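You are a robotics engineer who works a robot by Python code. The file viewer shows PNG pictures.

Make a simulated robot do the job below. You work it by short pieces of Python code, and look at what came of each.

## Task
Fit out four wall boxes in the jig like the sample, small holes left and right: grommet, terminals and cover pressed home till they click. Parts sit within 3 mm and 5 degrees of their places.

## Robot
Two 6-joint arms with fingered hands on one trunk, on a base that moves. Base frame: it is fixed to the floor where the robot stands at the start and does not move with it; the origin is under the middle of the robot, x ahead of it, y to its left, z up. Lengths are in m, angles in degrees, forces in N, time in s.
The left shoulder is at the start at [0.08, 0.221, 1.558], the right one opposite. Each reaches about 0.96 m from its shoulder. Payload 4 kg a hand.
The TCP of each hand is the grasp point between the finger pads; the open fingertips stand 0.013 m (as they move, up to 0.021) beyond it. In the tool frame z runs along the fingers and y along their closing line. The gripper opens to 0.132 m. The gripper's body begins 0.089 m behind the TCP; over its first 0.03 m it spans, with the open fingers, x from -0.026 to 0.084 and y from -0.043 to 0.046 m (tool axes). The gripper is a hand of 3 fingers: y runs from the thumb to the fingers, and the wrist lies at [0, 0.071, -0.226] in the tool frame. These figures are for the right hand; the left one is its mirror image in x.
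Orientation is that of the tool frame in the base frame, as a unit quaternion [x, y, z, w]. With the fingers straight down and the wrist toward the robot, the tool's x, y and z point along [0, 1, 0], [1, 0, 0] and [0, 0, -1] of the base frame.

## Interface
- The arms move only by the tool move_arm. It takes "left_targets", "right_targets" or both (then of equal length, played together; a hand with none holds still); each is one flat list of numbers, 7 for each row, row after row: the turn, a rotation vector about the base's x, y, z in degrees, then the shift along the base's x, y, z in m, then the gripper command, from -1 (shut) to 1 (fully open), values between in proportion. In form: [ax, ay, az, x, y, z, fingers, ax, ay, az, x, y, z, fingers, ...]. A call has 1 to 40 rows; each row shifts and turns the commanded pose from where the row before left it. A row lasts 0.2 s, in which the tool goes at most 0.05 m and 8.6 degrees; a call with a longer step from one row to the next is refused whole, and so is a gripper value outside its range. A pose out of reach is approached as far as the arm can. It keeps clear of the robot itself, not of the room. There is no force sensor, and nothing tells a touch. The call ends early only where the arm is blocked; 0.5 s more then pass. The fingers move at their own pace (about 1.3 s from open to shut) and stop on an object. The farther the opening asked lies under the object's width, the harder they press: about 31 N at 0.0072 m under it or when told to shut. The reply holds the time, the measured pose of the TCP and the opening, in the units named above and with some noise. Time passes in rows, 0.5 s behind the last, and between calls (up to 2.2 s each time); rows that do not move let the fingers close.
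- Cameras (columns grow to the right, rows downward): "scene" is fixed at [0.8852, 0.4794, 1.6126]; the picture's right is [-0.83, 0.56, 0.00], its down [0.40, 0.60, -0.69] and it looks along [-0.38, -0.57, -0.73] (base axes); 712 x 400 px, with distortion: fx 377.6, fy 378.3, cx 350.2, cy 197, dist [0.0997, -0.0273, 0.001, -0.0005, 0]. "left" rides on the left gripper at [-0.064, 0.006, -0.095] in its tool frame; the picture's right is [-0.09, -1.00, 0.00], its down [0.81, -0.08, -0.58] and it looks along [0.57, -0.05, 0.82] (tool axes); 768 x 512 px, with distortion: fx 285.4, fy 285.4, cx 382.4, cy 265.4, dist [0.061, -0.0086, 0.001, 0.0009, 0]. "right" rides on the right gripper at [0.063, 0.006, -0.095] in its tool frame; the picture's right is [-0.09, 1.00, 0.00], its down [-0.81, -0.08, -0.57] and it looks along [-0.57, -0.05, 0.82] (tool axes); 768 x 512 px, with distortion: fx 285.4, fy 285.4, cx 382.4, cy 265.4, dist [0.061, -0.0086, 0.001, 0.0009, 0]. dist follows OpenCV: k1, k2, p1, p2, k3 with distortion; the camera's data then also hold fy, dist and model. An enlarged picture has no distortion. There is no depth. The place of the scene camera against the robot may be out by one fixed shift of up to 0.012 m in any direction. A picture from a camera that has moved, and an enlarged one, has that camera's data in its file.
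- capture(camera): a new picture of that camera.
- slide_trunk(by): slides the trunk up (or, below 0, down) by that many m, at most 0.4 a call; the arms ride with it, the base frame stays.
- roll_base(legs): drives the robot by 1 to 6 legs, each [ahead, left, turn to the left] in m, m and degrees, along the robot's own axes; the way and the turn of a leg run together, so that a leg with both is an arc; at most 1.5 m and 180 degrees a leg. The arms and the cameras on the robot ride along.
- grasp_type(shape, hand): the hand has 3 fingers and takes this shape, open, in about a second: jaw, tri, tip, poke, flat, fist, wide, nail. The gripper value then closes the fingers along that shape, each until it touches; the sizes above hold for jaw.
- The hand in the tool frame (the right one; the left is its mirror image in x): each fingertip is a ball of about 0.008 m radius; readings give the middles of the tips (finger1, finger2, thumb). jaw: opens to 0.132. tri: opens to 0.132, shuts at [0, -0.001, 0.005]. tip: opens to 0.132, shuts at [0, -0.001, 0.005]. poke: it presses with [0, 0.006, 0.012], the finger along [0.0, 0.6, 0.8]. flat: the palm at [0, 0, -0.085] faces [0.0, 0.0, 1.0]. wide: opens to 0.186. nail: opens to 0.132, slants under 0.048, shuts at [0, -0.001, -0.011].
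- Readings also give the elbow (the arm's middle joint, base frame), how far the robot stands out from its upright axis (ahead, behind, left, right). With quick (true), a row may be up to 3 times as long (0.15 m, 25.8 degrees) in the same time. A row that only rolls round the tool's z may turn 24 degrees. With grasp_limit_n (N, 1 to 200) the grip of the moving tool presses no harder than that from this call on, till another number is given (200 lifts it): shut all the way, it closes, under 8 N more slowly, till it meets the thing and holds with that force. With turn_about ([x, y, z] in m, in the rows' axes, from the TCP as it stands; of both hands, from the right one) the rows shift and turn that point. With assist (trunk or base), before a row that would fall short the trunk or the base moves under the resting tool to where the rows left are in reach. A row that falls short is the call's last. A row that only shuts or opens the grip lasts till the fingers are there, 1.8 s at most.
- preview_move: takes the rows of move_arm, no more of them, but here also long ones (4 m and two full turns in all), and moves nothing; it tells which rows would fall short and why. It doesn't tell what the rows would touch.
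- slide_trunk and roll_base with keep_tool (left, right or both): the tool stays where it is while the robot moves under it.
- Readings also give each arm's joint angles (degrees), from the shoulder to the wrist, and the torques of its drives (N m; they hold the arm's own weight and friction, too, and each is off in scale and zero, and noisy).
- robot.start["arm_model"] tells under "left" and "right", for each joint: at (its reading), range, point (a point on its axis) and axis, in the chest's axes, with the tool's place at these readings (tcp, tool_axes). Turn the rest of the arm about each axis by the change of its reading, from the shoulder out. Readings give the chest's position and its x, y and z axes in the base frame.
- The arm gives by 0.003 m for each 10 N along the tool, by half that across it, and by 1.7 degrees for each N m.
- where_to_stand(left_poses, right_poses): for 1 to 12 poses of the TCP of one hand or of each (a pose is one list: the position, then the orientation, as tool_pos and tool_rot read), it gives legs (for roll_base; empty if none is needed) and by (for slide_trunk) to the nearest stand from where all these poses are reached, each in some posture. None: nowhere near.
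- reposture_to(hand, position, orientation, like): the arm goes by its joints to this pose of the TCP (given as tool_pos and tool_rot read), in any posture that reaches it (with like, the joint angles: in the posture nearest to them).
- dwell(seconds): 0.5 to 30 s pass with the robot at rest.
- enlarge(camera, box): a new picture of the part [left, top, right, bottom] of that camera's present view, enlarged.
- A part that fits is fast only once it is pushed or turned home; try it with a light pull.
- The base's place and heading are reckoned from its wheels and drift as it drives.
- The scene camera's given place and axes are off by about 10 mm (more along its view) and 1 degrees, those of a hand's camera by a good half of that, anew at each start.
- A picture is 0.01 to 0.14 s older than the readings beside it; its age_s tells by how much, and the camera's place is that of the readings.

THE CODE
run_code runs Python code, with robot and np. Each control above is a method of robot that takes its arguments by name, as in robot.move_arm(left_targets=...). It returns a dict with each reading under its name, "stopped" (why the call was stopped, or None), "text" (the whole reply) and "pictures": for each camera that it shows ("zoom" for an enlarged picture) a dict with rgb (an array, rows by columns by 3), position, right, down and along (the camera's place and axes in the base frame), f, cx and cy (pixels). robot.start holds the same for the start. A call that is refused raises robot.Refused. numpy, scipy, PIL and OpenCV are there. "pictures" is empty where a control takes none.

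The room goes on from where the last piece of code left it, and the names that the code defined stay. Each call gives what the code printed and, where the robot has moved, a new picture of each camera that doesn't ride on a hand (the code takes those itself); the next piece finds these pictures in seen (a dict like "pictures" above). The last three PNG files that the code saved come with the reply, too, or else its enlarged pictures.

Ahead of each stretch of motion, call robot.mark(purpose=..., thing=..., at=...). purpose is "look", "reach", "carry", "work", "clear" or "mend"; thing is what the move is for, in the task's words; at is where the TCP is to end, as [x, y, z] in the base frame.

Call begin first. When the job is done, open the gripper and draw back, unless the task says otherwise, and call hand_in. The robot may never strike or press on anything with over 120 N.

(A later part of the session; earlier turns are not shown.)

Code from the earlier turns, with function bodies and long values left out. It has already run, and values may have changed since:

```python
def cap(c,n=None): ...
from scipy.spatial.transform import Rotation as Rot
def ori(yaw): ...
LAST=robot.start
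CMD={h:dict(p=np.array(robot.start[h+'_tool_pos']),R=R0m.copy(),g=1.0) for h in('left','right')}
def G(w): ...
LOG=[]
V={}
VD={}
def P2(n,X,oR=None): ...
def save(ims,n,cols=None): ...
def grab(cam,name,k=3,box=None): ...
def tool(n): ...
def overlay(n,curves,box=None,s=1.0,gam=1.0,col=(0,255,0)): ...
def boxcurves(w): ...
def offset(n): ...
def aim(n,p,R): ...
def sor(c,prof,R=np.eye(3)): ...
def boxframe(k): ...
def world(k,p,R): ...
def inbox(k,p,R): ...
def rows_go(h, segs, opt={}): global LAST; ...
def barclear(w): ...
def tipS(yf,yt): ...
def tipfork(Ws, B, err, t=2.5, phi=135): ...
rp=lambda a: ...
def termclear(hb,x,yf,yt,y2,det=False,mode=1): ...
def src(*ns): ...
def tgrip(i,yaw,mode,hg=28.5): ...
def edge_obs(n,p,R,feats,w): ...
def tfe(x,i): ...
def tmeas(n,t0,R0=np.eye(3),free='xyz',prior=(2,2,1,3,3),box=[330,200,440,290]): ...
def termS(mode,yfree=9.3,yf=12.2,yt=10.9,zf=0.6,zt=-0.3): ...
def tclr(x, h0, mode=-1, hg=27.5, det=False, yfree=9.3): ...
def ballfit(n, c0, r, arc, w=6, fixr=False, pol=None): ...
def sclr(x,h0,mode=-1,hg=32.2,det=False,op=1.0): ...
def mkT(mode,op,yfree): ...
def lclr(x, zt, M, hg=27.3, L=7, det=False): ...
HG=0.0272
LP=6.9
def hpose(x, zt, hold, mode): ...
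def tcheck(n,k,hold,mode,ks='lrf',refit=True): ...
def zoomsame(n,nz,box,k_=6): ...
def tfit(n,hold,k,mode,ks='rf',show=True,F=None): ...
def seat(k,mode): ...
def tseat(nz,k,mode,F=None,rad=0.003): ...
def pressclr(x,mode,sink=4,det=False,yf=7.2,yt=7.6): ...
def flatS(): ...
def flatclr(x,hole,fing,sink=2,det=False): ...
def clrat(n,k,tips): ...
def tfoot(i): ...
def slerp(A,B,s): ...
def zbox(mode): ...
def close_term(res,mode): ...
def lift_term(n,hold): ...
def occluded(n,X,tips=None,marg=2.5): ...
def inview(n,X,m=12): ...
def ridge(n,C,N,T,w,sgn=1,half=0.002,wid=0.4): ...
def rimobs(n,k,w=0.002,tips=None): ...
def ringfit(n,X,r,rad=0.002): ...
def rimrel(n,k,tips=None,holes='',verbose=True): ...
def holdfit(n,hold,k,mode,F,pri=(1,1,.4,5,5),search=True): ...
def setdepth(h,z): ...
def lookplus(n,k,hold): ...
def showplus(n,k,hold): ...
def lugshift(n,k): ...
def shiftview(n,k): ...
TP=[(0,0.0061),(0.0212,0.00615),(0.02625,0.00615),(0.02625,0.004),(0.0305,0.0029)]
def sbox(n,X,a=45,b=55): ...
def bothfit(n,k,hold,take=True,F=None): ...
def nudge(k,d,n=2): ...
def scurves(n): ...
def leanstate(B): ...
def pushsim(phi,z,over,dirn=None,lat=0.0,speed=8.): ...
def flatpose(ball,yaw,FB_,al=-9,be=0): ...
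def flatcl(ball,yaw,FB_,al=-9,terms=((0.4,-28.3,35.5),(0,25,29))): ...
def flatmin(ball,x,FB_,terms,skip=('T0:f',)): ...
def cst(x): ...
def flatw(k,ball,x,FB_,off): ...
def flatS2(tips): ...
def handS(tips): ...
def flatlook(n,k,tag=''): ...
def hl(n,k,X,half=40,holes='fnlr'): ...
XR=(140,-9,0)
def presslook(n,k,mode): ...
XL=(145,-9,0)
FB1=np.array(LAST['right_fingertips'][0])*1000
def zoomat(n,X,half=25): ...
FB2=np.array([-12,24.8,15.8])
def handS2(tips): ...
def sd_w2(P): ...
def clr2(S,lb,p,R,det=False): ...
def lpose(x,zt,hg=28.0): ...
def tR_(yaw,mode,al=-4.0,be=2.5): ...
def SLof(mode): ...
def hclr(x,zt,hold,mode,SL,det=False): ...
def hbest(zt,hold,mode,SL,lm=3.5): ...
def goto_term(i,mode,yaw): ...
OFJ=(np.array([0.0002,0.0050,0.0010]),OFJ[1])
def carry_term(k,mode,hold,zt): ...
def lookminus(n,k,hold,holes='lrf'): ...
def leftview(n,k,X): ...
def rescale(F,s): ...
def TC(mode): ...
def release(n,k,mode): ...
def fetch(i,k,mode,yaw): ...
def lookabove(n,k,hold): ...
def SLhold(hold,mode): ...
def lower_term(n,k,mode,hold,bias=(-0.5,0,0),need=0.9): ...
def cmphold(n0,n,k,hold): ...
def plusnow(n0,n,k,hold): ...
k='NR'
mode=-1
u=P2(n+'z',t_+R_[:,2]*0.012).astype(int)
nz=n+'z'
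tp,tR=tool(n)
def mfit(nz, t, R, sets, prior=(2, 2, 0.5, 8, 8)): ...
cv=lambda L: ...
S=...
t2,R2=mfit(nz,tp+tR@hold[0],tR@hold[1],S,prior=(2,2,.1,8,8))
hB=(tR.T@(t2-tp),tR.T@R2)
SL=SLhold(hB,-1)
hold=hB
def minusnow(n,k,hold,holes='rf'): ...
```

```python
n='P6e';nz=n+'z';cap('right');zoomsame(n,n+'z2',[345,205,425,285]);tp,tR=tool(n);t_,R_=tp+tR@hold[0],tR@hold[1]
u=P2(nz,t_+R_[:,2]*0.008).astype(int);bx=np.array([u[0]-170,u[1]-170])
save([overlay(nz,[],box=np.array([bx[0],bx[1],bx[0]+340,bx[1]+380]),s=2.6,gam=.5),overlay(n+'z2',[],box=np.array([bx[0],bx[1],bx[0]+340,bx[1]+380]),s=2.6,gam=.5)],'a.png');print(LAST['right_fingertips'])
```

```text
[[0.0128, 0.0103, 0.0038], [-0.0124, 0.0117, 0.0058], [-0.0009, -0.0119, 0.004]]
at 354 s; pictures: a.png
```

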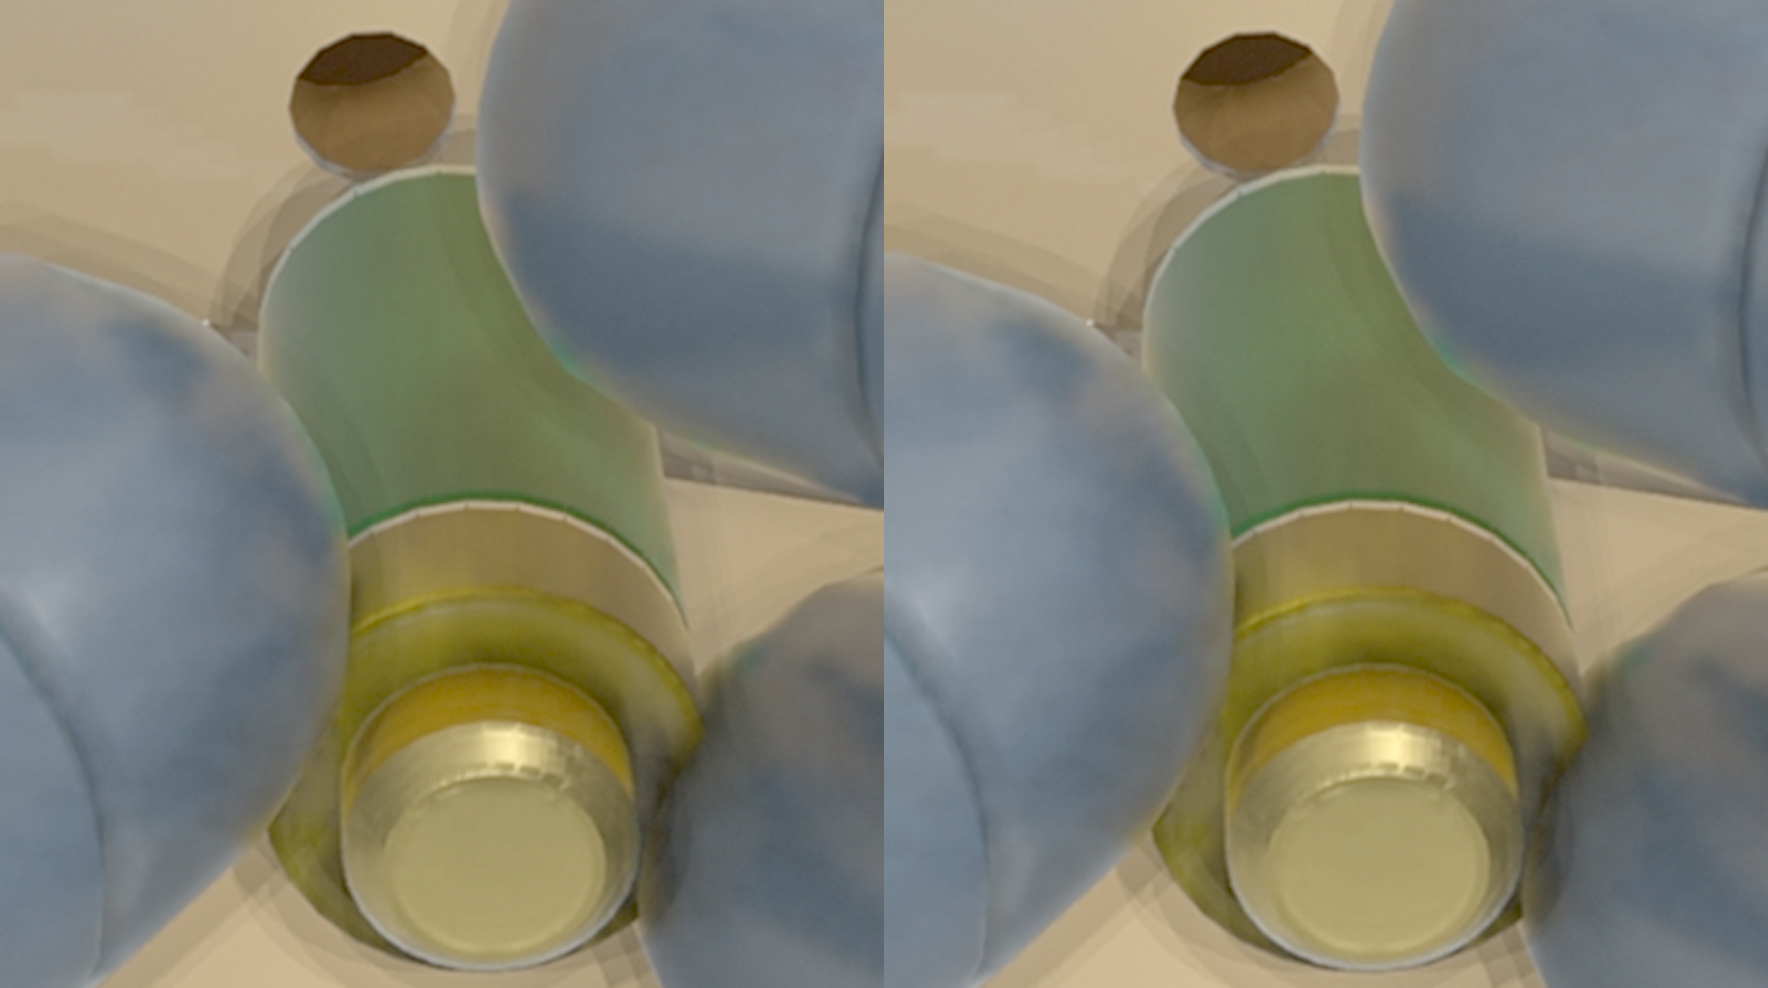

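```python
cv=lambda L:np.array(L,float)/2.6+bx-0.3
S=[(0,0.0061,cv([(263,330),(270,295),(295,250),(325,220),(358,197),(400,180),(440,175),(472,177)])),
   (0.0212,0.00615,cv([(350,538),(410,510),(470,501),(530,506),(590,527),(640,560),(678,600)])),
   (0.02625,0.00615,cv([(272,830),(290,870),(320,910),(370,940),(356,628),(420,600),(510,588),(580,604),(650,650),(700,730),(620,932)]))]
t2,R2=mfit(nz,tp+tR@hold[0],tR@hold[1],S,prior=(2,2,.15,8,8))
hC=(tR.T@(t2-tp),tR.T@R2);print('foot',(hC[0]*1000).round(2),'head',((hC[0]+hC[1][:,2]*HG)*1000).round(2),'tip',inbox(k,t2-R2[:,2]*LP/1000,R2)[0].round(2),'lean',np.degrees(inbox(k,t2,R2)[1][:2,2]).round(1))
save([overlay(nz,sor(t2,TP,R2),box=np.array([bx[0],bx[1],bx[0]+340,bx[1]+380]),s=2.6,gam=.5)],'a.png')
print(clr2(*SLhold(hC,-1),*inbox(k,tp,tR),det=2))
for l in LOG[-6:]: print(l['t'] if 't' in l else '',l['right_fingertips'],l['right_opening'])
```

```text
res px [-0.1  0.3  0.1 -0.2  0.3  0.7  0.2 -0.4  0.1  0.1 -0.6 -1.  -1.3 -0.7  1.6 -0.8 -0.7  0.5 -0.7  0.6  0.5  1.4  0.8 -0.8 -1.3  1.9]
foot [-8.42 -0.66 30.7 ] head [-7.18  0.68  3.56] tip [-2.27 26.31  7.67] lean [ 2.2 -1.9]
{'w:g0': 0.4, 'w:g1': 1.0, 'w:t0': 0.7, 'w:t1': 0.5, 'g:fn': 1.1}
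 [[0.0121, 0.0169, 0.0047], [-0.0123, 0.0166, 0.0048], [0.0004, -0.0167, 0.0043]] 0.0159
 [[0.0128, 0.0103, 0.0038], [-0.0122, 0.0135, 0.0043], [0.0003, -0.0106, 0.0037]] 0.0068
 [[0.0128, 0.0103, 0.0038], [-0.0122, 0.0135, 0.0043], [0.0003, -0.0106, 0.0037]] 0.0069
 [[0.0128, 0.0103, 0.0038], [-0.0122, 0.0135, 0.0043], [0.0003, -0.0106, 0.0037]] 0.0069
 [[0.0128, 0.0103, 0.0038], [-0.0124, 0.0117, 0.0058], [0.0003, -0.0106, 0.0037]] 0.0069
 [[0.0128, 0.0103, 0.0038], [-0.0124, 0.0117, 0.0058], [-0.0009, -0.0119, 0.004]] 0.0071
at 354 s; pictures: a.png
```

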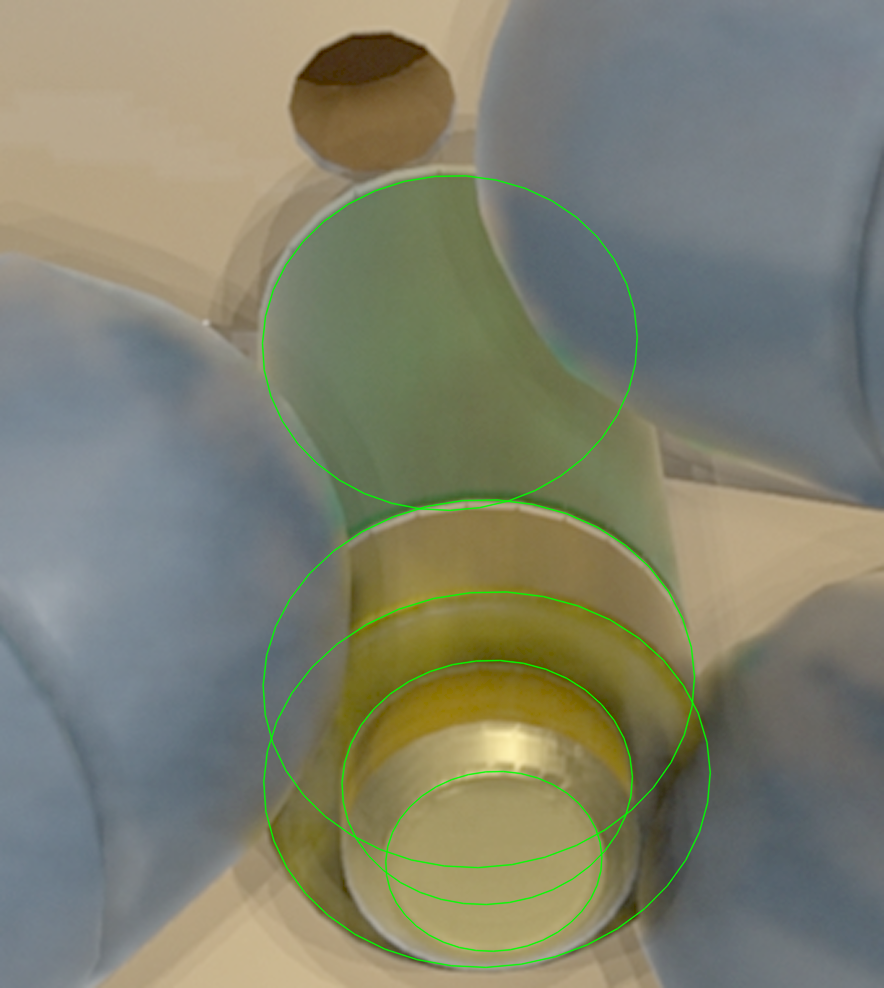

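```python
SL=SLhold(hC,-1);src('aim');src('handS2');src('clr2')
p0,R0=inbox(k,tp,tR);print(p0.round(2),Rot.from_matrix(R0@ori(180).T).as_rotvec(degrees=True).round(1))
for zt in (7,7.5,8,8.5):
    xb,v=hbest(zt,hC,-1,SL);p_,R_=hpose(xb,zt,hC,-1);print(zt,xb.round(1),round(v,2),hclr(xb,zt,hC,-1,SL,True),(p_-p0).round(1),Rot.from_matrix(R_@R0.T).as_rotvec(degrees=True).round(1))
```

```text
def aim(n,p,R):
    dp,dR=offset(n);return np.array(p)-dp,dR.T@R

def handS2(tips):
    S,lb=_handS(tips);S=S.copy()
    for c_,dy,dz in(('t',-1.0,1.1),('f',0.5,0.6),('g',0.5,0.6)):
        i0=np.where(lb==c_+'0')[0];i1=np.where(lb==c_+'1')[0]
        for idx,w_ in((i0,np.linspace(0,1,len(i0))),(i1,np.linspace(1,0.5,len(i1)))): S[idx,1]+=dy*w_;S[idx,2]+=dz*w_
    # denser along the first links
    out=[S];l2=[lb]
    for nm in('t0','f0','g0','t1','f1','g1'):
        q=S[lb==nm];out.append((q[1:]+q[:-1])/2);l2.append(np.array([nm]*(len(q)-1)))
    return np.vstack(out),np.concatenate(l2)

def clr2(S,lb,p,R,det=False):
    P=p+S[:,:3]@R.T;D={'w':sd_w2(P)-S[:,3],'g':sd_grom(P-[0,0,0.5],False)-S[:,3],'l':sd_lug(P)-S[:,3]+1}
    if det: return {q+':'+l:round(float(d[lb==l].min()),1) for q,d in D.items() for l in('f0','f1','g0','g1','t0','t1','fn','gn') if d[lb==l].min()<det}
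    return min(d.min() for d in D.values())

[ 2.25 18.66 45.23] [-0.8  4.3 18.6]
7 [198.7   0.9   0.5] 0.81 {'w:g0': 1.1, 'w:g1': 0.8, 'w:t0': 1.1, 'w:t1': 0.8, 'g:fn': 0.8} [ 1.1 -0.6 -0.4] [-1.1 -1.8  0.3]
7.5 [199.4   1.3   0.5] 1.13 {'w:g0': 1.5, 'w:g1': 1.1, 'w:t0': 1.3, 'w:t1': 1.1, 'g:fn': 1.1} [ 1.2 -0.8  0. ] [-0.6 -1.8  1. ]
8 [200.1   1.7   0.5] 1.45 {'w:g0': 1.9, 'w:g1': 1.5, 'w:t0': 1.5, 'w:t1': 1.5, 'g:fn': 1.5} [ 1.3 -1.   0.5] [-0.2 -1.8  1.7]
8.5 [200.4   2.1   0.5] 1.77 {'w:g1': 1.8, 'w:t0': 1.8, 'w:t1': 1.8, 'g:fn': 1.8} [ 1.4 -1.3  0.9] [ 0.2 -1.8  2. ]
at 354 s; pictures: none, as the robot has not moved
```

```python
hold=hC;xb,v=hbest(7.5,hold,-1,SL);p_,R_=hpose(xb,7.5,hold,-1)
p,R=aim('P6e',*world(k,p_+np.array([-0.3,0.2,0]),R_));robot.mark(purpose='carry',thing='terminal',at=p.tolist())
rows_go('right',[(p,R,None,2)])
tipb=minusnow('P6f',k,hold)
```

```text
right t 354.8 pos [ 0.3382 -0.0601  0.9059] err mm [-1.4  5.2  0.9] rot err [ 0.08 -0.09  0.18] open 0.0071 q [-38.8, -19.0, 0.0, 106.3, -24.0, -57.6, -139.6] chest z 1.5562
   tips [[0.0128, 0.0103, 0.0038], [-0.0124, 0.0117, 0.0058], [-0.0009, -0.0119, 0.004]] tq [0.19, 2.6, -0.2, 7.42, -0.25, 0.38, 0.11]
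P6f rim [(0, 10, 0.5), (1, 8, -2.0), (2, 6, -0.7), (3, 9, 0.4)] pts [[0.2, 0.2], [-0.5, -0.3], [-0.1, -0.3]] cost 10.5 offset [1.8 3.6 1.1] rot [-0.16  0.1  -0.57]
pin tip [ 0.57 25.29  7.21] lean [ 0.6 -1.2] {'w:g0': 1.2, 'w:g1': 1.5, 'w:t0': 0.9, 'w:t1': 0.4, 'g:fn': 0.9}
at 355 s; pictures: scene, a.png
```

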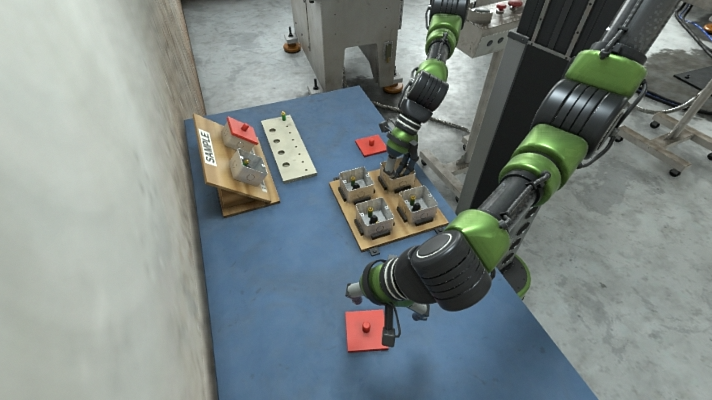

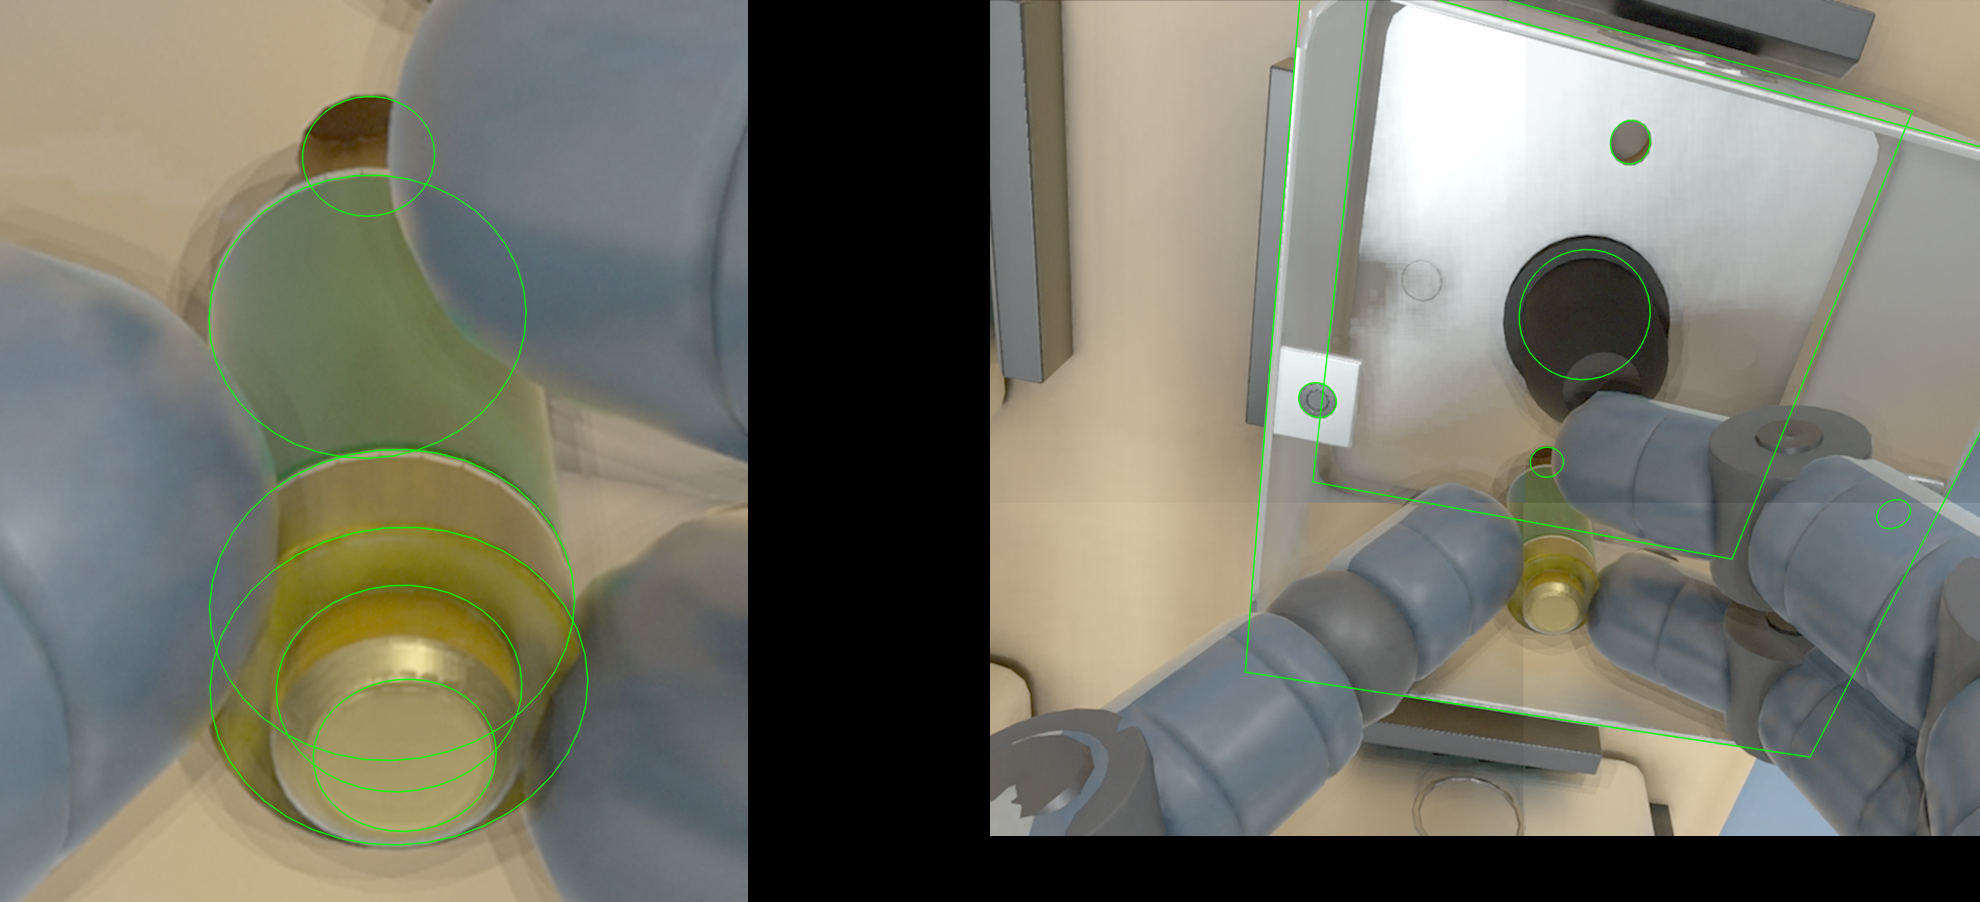

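```python
release('P6r',k,-1)
```

```text
right t 356.5 pos [ 0.3391 -0.0604  0.9085] err mm [-0.5  4.9  3.5] rot err [ 0.01 -0.17  0.35] open 0.0133 q [-38.8, -19.1, 0.0, 106.4, -24.1, -57.6, -139.7] chest z 1.5573
   tips [[0.0119, 0.0127, 0.0043], [-0.0122, 0.015, 0.0039], [-0.0003, -0.0136, 0.0038]] tq [0.56, 2.09, 0.1, 6.83, -0.32, 0.3, 0.04]
P6r rim [(0, 10, 0.5), (1, 7, -1.8), (2, 5, -0.0), (3, 8, 0.4)] pts [[-0.3, -0.1], [-0.0, -0.1]] cost 8.7 offset [1.6 3.6 2.2] rot [-0.16 -0.03 -0.61]
at 356 s; pictures: scene, a.png
```

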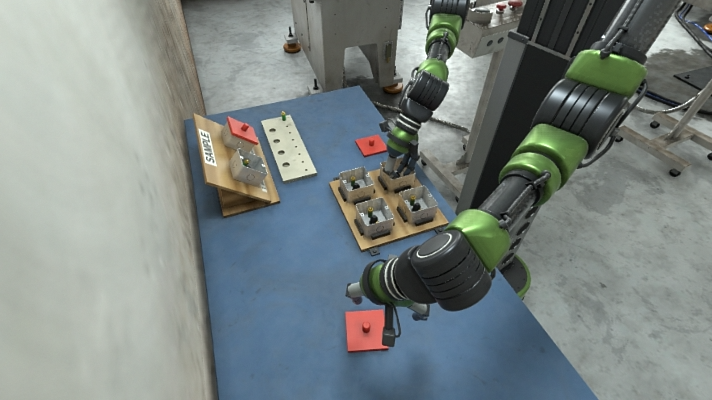

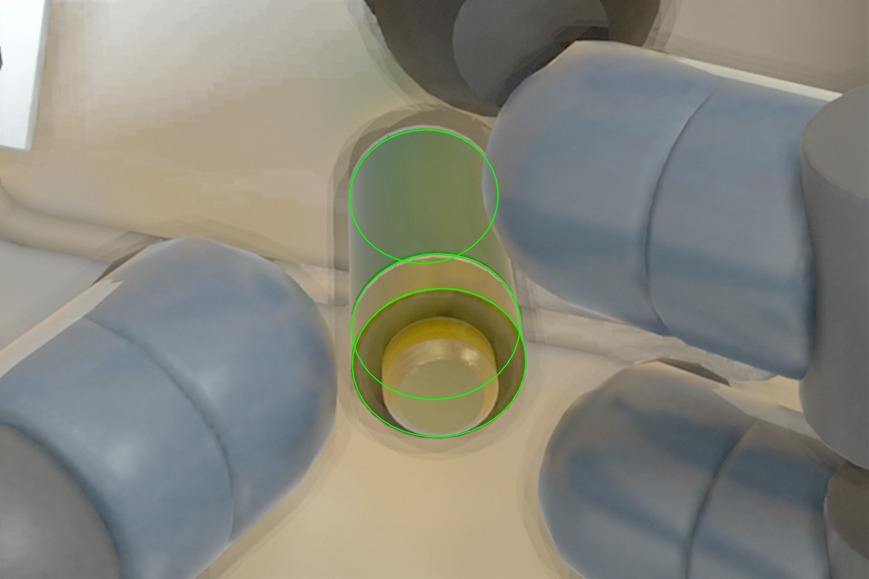

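```python
def close_term(res,mode):
    n,t,e=res;tp,tR=tool(n);dd=e/1000-TC(mode);dd[2]*=0.5;d=tR@dd;c=CMD['right']
    rows_go('right',[(c['p']+d,None,None,1),(None,None,None,1),(None,None,G(0.005),1),(None,None,None,1)],opt={'grasp_limit_n':2.5})
    n+='b';t,Rt,tp,tR=tmeas(n,t,free='xyzab',prior=(1,1,.6,3,3),box=[330,170,440,290]);print('head in tool',(tR.T@(t+Rt@[0,0,HG]-tp)*1000).round(1))
    save(overlay(n,sor(t,TP,Rt),box=np.array([0,0,999,999]),s=1.3,gam=.7),'a.png');return (tR.T@(t-tp),tR.T@Rt)
k='NR';mode=1
hold=fetch(7,k,mode,121)
if hold is not None:
    hold,tipb=lookabove('P7h',k,hold)
```

```text
right t 360.9 pos [ 0.4565 -0.5217  0.8952] err mm [-1.5  2.2  1.8] rot err [-0.19 -0.13 -0.04] open 0.017 q [37.4, 7.3, 0.0, 78.3, -13.8, -51.5, -151.9] chest z 1.5567
fit [ 0.4525 -0.5234  0.8624] tilt [0. 0.] [('P7', [(0, 0.1, 0.2), (1, -0.1, 0.1), (2, -0.0, 0.2), (3, -0.0, 0.4)])]
head in tool [4.6 1.  5.2] want [6.2 0.3 4.4] offset [-1.1  1.6  1.5] foot [-0.1 -1.7  0.3] [[0.0119, 0.0163, 0.0054], [-0.0114, 0.0162, 0.0045], [-0.0002, -0.0176, 0.0041]]
right t 363.3 pos [ 0.4586 -0.5196  0.8957] err mm [-0.5  2.8  2.5] rot err [-0.19 -0.13 -0.04] open 0.0085 q [37.0, 7.4, 0.0, 78.0, -14.1, -51.4, -151.4] chest z 1.5567
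   tips [[0.0122, 0.0126, 0.0049], [-0.0119, 0.011, 0.004], [0.0, -0.0122, 0.0039]] tq [1.05, 12.35, 0.14, 7.78, -0.12, 0.32, 0.04]
fit [ 0.4535 -0.5232  0.8632] tilt [-0.8 -0.1] [('P7b', [(0, -0.0, 0.2), (1, -0.4, 0.5), (2, -0.5, 0.6), (3, -0.0, 0.4)])]
head in tool [ 7.  -0.1  4.3]
right t 364.4 pos [ 0.4593 -0.5183  0.9093] err mm [0.2 4.1 2.1] rot err [-0.19 -0.13 -0.04] open 0.0085 q [36.9, 6.9, 0.0, 81.0, -13.7, -53.8, -152.0] chest z 1.5567
   tips [[0.0122, 0.0126, 0.0049], [-0.0119, 0.011, 0.004], [0.0, -0.0122, 0.0039]] tq [-0.25, 11.55, -0.13, 8.1, -0.11, 0.27, 0.0]
fit [ 0.453  -0.5227  0.8767] tilt [0.1 0.3] [('P7c', [(0, -0.1, 0.1), (1, 0.0, 0.1), (2, -0.7, 0.7), (3, -0.3, 0.2)])]
head moved [ 0.2  0.  -0.4]
[160.7   1.5   0.3] 0.8
right t 368.9 pos [ 0.3312 -0.0964  0.929 ] err mm [0.2 4.5 0.7] rot err [ 0.17 -0.24 -0.29] open 0.0085 q [-36.8, -20.1, 0.0, 111.0, -34.1, -78.1, -105.1] chest z 1.5581
P7h rim [(0, 6, -0.2), (1, 6, 0.1), (2, 4, -0.0), (3, 14, 0.6)] pts [[-0.1, -0.3]] cost 5.7 offset [1.9 3.7 0.6] rot [-0.21  0.15 -0.34]
fit [ 0.3286 -0.1028  0.8977] tilt [ 0.5 -0.1] [('P7hz', [(0, -0.0, 0.6), (1, -0.3, 0.4), (2, -0.6, 0.4), (3, -0.1, 0.9)])]
pin tip [  1.84 -24.91  29.65] lean [0.5 0.1] head [ 7.1 -0.1  3.8] foot [ 8.  -1.7 31. ] was [ 8.5 -1.9 31. ]
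lugs [[1.7, 0.3], [1.6, 0.0]]
at 369 s; pictures: scene, b.png, a.png
```

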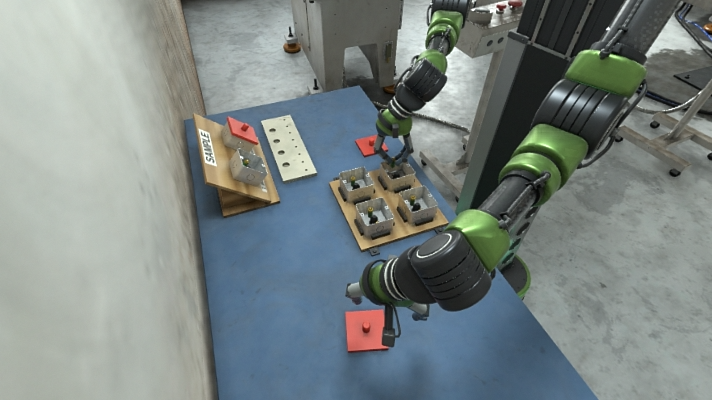

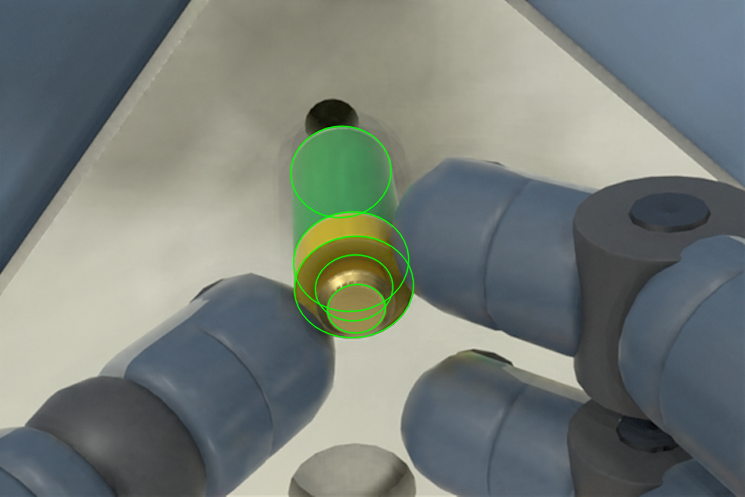

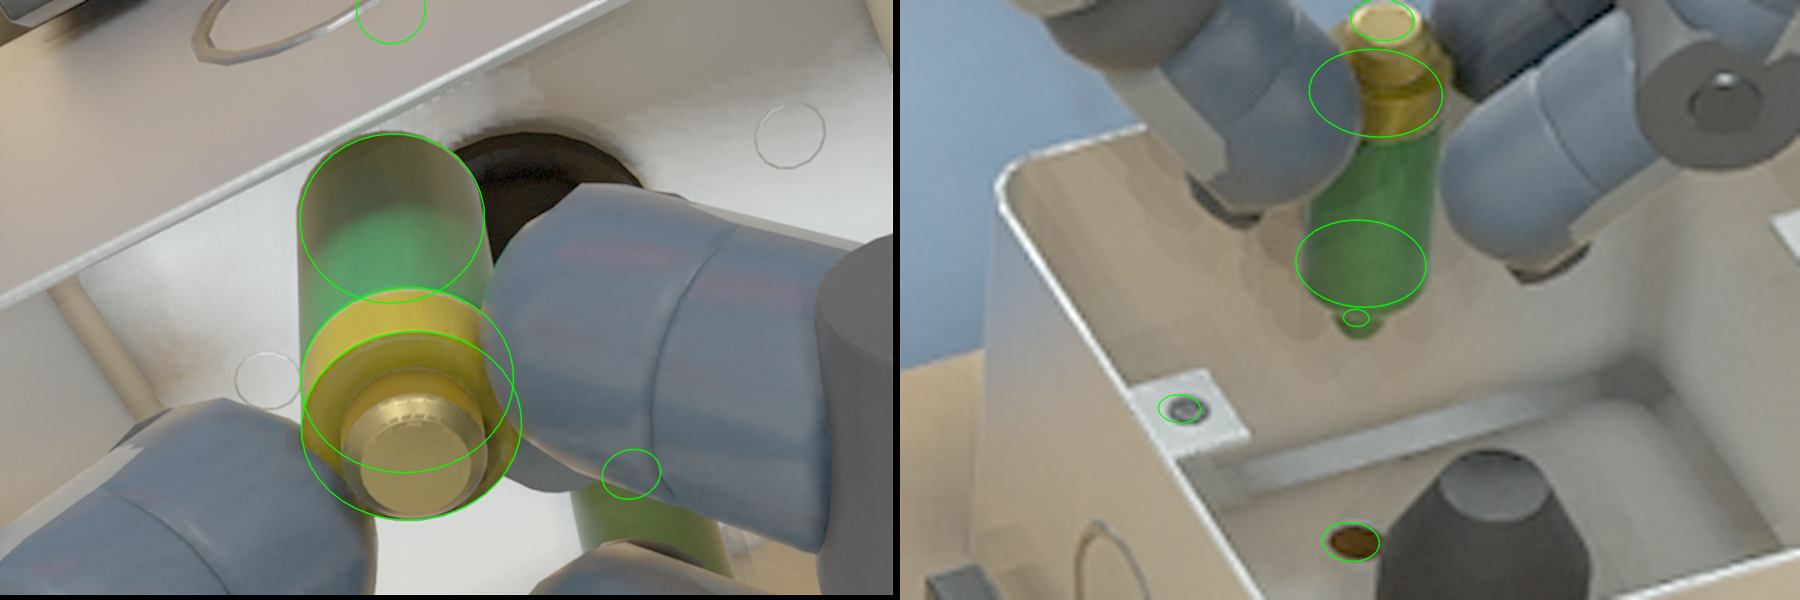

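```python
def reaxis(hold,df):
    hd=hold[0]+hold[1][:,2]*HG;f0=hold[0]+np.array(df)/1000;a=(hd-f0)/np.linalg.norm(hd-f0)
    return (f0,Rot.from_rotvec(np.cross(hold[1][:,2],a)).as_matrix()@hold[1])
hold=reaxis(hold,(0.25,-0.2,0))
lower_term('P7h',k,mode,hold,bias=(0,-0.2,0),need=0.9)
tipb=plusnow('P7h','P7d',k,hold)
```

```text
zt 7 [161.1   1.3   0.1] 1.0 {'w:f0': 1.4, 'w:f1': 1.0, 'w:t0': 1.3, 'w:t1': 1.0, 'g:gn': 1.0}
right t 370.0 pos [ 0.3279 -0.0946  0.9082] err mm [-1.1  5.2  2.6] rot err [ 0.07 -0.21 -0.1 ] open 0.0085 q [-37.9, -20.0, 0.0, 107.2, -35.3, -75.5, -103.1] chest z 1.5581
   tips [[0.0122, 0.0126, 0.0049], [-0.0119, 0.011, 0.004], [0.0, -0.0122, 0.0039]] tq [0.63, 1.81, -0.33, 7.04, -0.4, 0.04, 0.07]
P7d rim [(0, 6, 0.0), (1, 10, -0.0), (2, 1, -0.1), (3, 15, 0.1)] pts [[-0.2, -0.0]] cost 3.2 offset [0.7 3.3 1.9] rot [ 0.07  0.3  -0.44]
lugs px [[1.7, 0.4], [1.6, 0.1]]
pin tip [ -1.21 -25.78   8.26] lean [0.3 1.2] {'w:f0': 0.5, 'w:f1': 1.1, 'w:t0': 0.8, 'w:t1': 1.1}
at 370 s; pictures: scene, a.png
```

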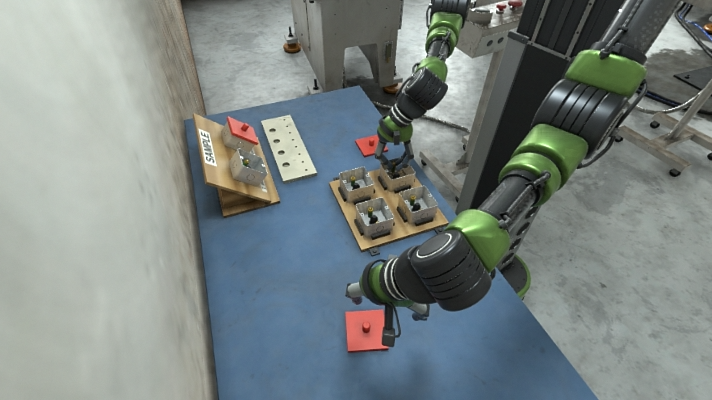

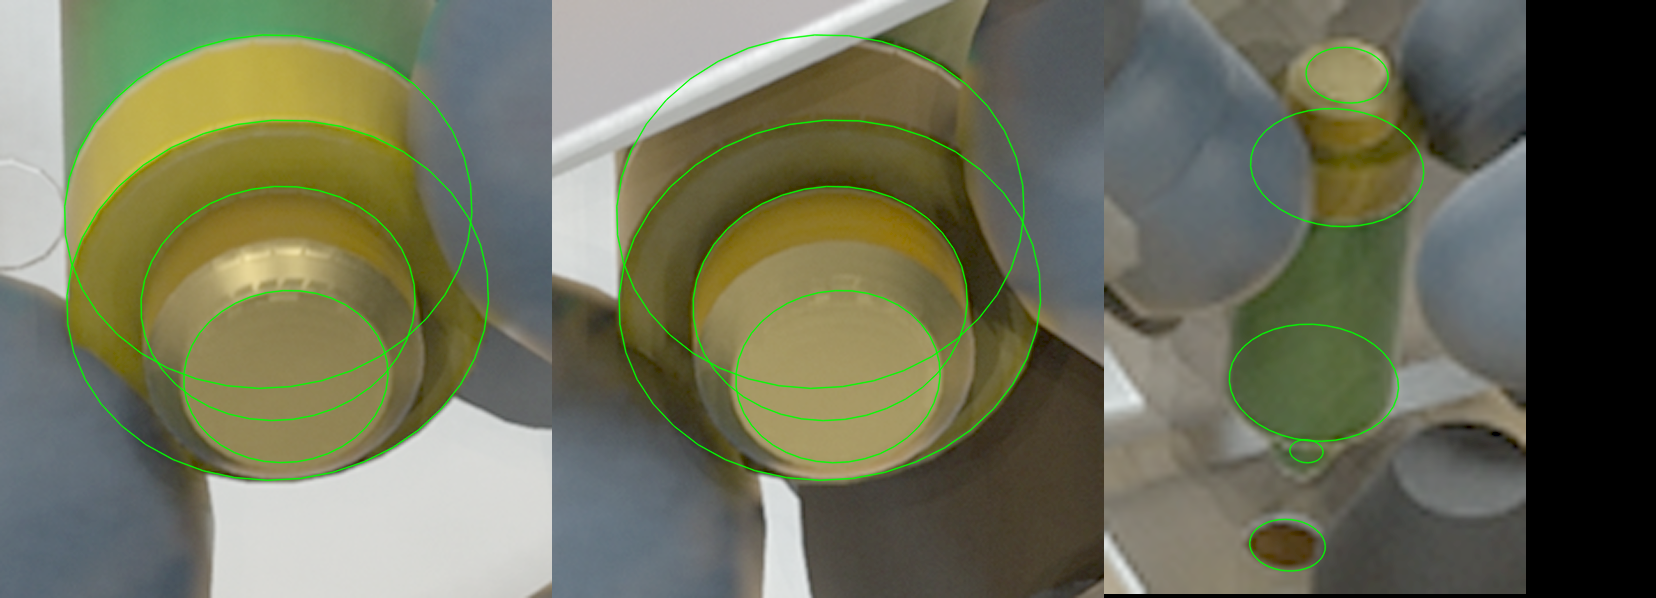

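```python
nudge(k,(1.3,0.7,-0.7),1)
tipb=plusnow('P7h','P7e',k,hold)
```

```text
right t 370.6 pos [ 0.3296 -0.0946  0.9076] err mm [-0.8  4.8  2.7] rot err [ 0.07 -0.21 -0.05] open 0.0085 q [-37.8, -19.8, 0.0, 107.0, -35.2, -75.4, -103.2] chest z 1.5581
   tips [[0.0122, 0.0126, 0.0049], [-0.0119, 0.011, 0.004], [0.0, -0.0122, 0.0039]] tq [1.15, 2.98, -0.24, 7.81, -0.51, 0.13, -0.02]
P7e rim [(0, 6, 0.2), (1, 9, -0.2), (2, 1, -0.1), (3, 14, -0.0)] pts [[-0.2, -0.1]] cost 1.6 offset [0.2 3.1 1.7] rot [ 0.06  0.31 -0.43]
lugs px [[1.6, 0.3], [1.7, 0.0]]
pin tip [ -0.36 -25.49   7.4 ] lean [0.2 1.3] {'w:f0': 0.8, 'w:f1': 1.1, 'w:t0': 0.9, 'w:t1': 0.7, 'g:gn': 1.5}
at 371 s; pictures: scene, a.png
```

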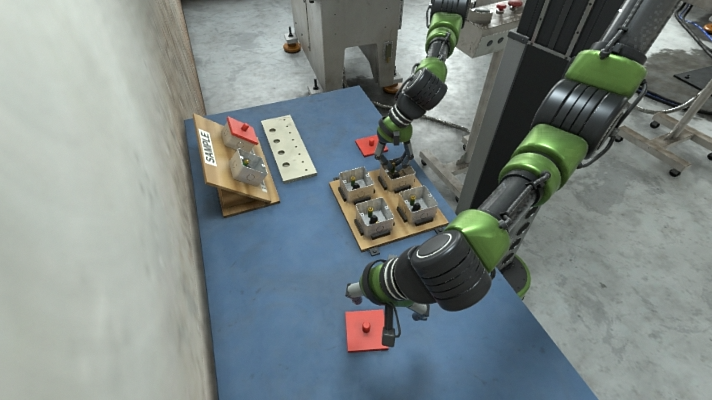

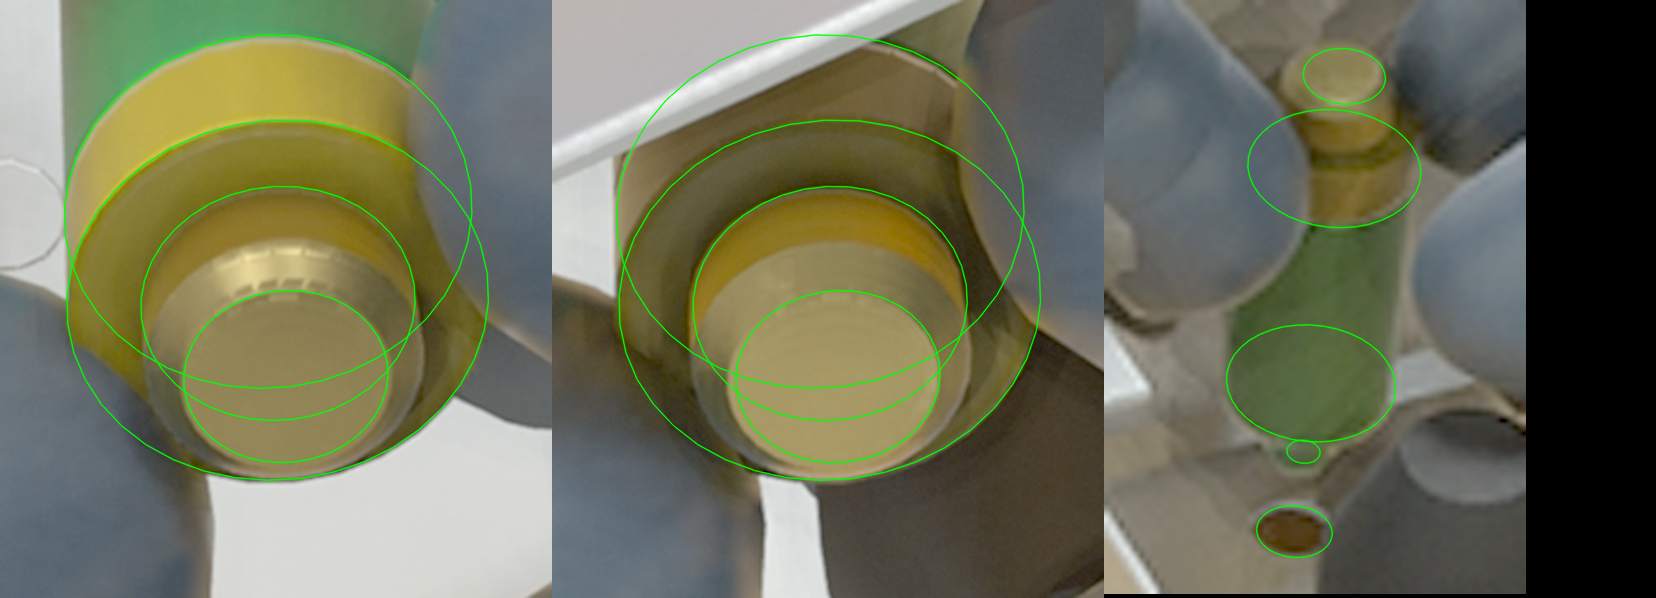

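```python
release('P7r',k,1)
```

```text
right t 372.1 pos [ 0.3298 -0.0952  0.908 ] err mm [-0.6  4.2  3.1] rot err [ 0.07 -0.21 -0.05] open 0.0146 q [-37.7, -19.7, 0.0, 107.0, -35.2, -75.5, -103.2] chest z 1.5581
   tips [[0.0119, 0.0134, 0.005], [-0.0121, 0.0132, 0.0042], [-0.0002, -0.0148, 0.0023]] tq [0.36, 2.22, 0.3, 6.87, -0.26, -0.04, -0.02]
P7r rim [(0, 6, 0.3), (1, 10, -0.2), (2, 1, -0.1), (3, 15, -0.1)] pts [[-0.3, -0.1]] cost 2.2 offset [0.8 3.2 2.2] rot [ 0.04  0.32 -0.42]
at 372 s; pictures: scene, a.png
```

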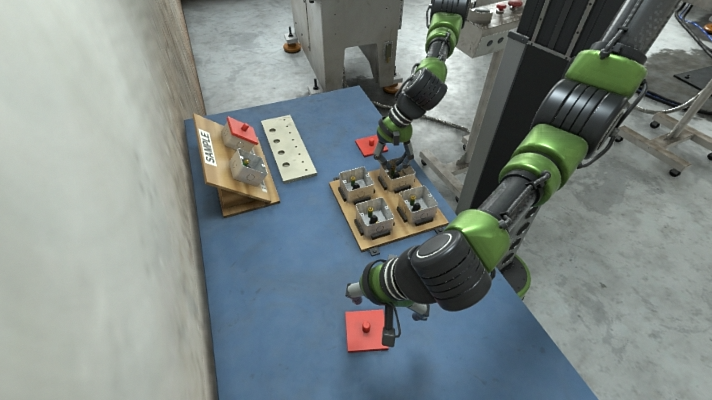

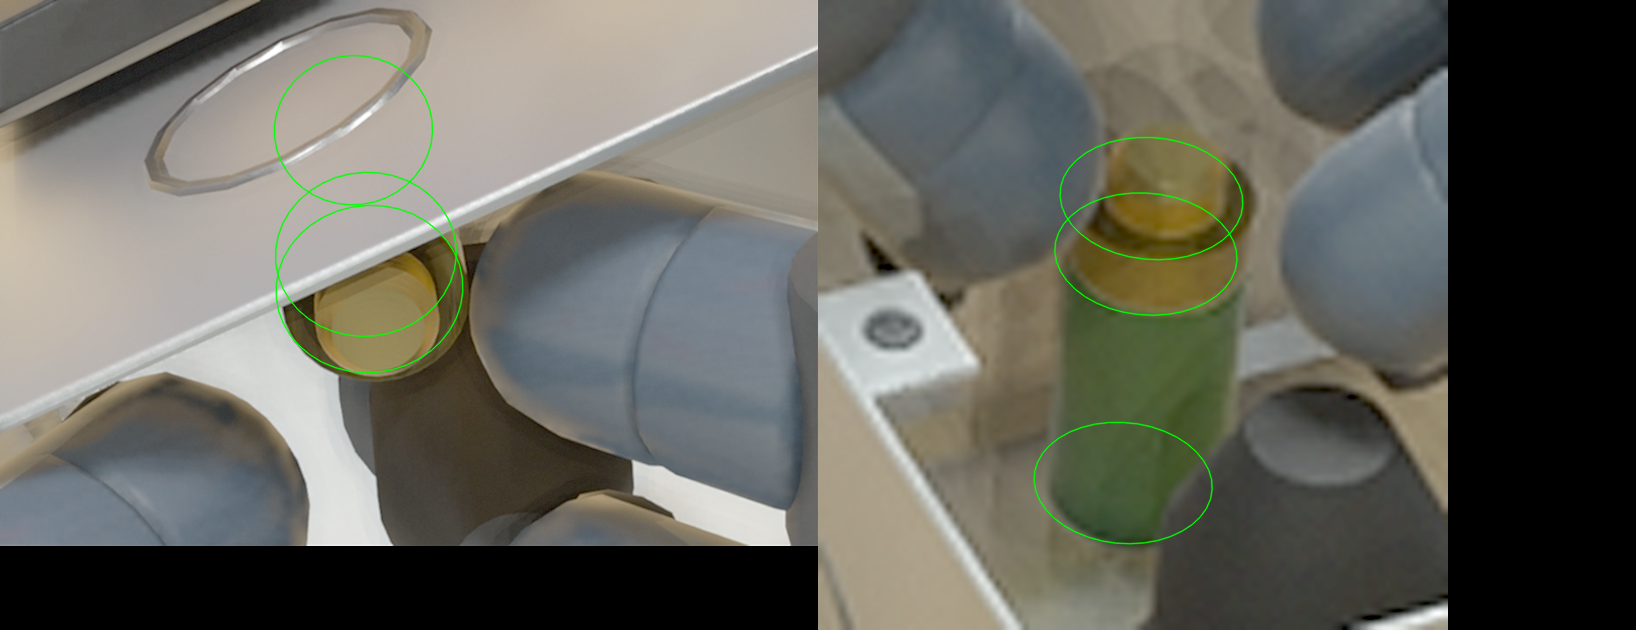

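```python
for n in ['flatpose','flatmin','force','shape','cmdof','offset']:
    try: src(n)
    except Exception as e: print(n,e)
print(FB1,FB2,XR,XL,OFJ)
print([ (n,offset(n)[0].round(4)*1000) for n in V if n.startswith('F') and 'z' not in n and 'S' not in n and n in VD][:30])
```

```text
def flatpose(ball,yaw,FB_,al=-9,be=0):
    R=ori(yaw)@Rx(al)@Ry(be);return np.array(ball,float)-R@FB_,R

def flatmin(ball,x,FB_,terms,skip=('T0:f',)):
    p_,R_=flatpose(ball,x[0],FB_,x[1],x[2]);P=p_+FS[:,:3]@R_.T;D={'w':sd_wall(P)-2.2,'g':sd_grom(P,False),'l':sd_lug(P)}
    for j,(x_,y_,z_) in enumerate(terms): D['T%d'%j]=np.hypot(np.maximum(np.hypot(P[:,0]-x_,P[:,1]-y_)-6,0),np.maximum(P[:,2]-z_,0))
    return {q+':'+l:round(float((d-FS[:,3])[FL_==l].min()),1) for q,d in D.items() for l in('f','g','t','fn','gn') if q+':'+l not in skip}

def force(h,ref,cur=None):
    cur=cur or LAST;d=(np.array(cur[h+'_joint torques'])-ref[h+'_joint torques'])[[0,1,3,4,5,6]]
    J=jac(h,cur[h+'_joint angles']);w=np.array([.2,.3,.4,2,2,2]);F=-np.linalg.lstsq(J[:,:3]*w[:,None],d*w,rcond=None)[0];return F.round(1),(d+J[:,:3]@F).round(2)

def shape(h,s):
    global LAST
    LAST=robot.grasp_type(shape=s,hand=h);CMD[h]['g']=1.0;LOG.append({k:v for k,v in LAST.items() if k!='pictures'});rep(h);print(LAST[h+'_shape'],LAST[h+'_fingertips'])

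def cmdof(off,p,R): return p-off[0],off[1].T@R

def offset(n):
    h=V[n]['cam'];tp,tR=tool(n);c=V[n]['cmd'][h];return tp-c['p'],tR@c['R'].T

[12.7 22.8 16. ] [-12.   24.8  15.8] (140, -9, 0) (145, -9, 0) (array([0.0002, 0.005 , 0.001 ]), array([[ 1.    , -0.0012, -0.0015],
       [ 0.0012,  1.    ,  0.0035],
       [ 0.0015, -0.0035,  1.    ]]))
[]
at 372 s; pictures: none, as the robot has not moved
```

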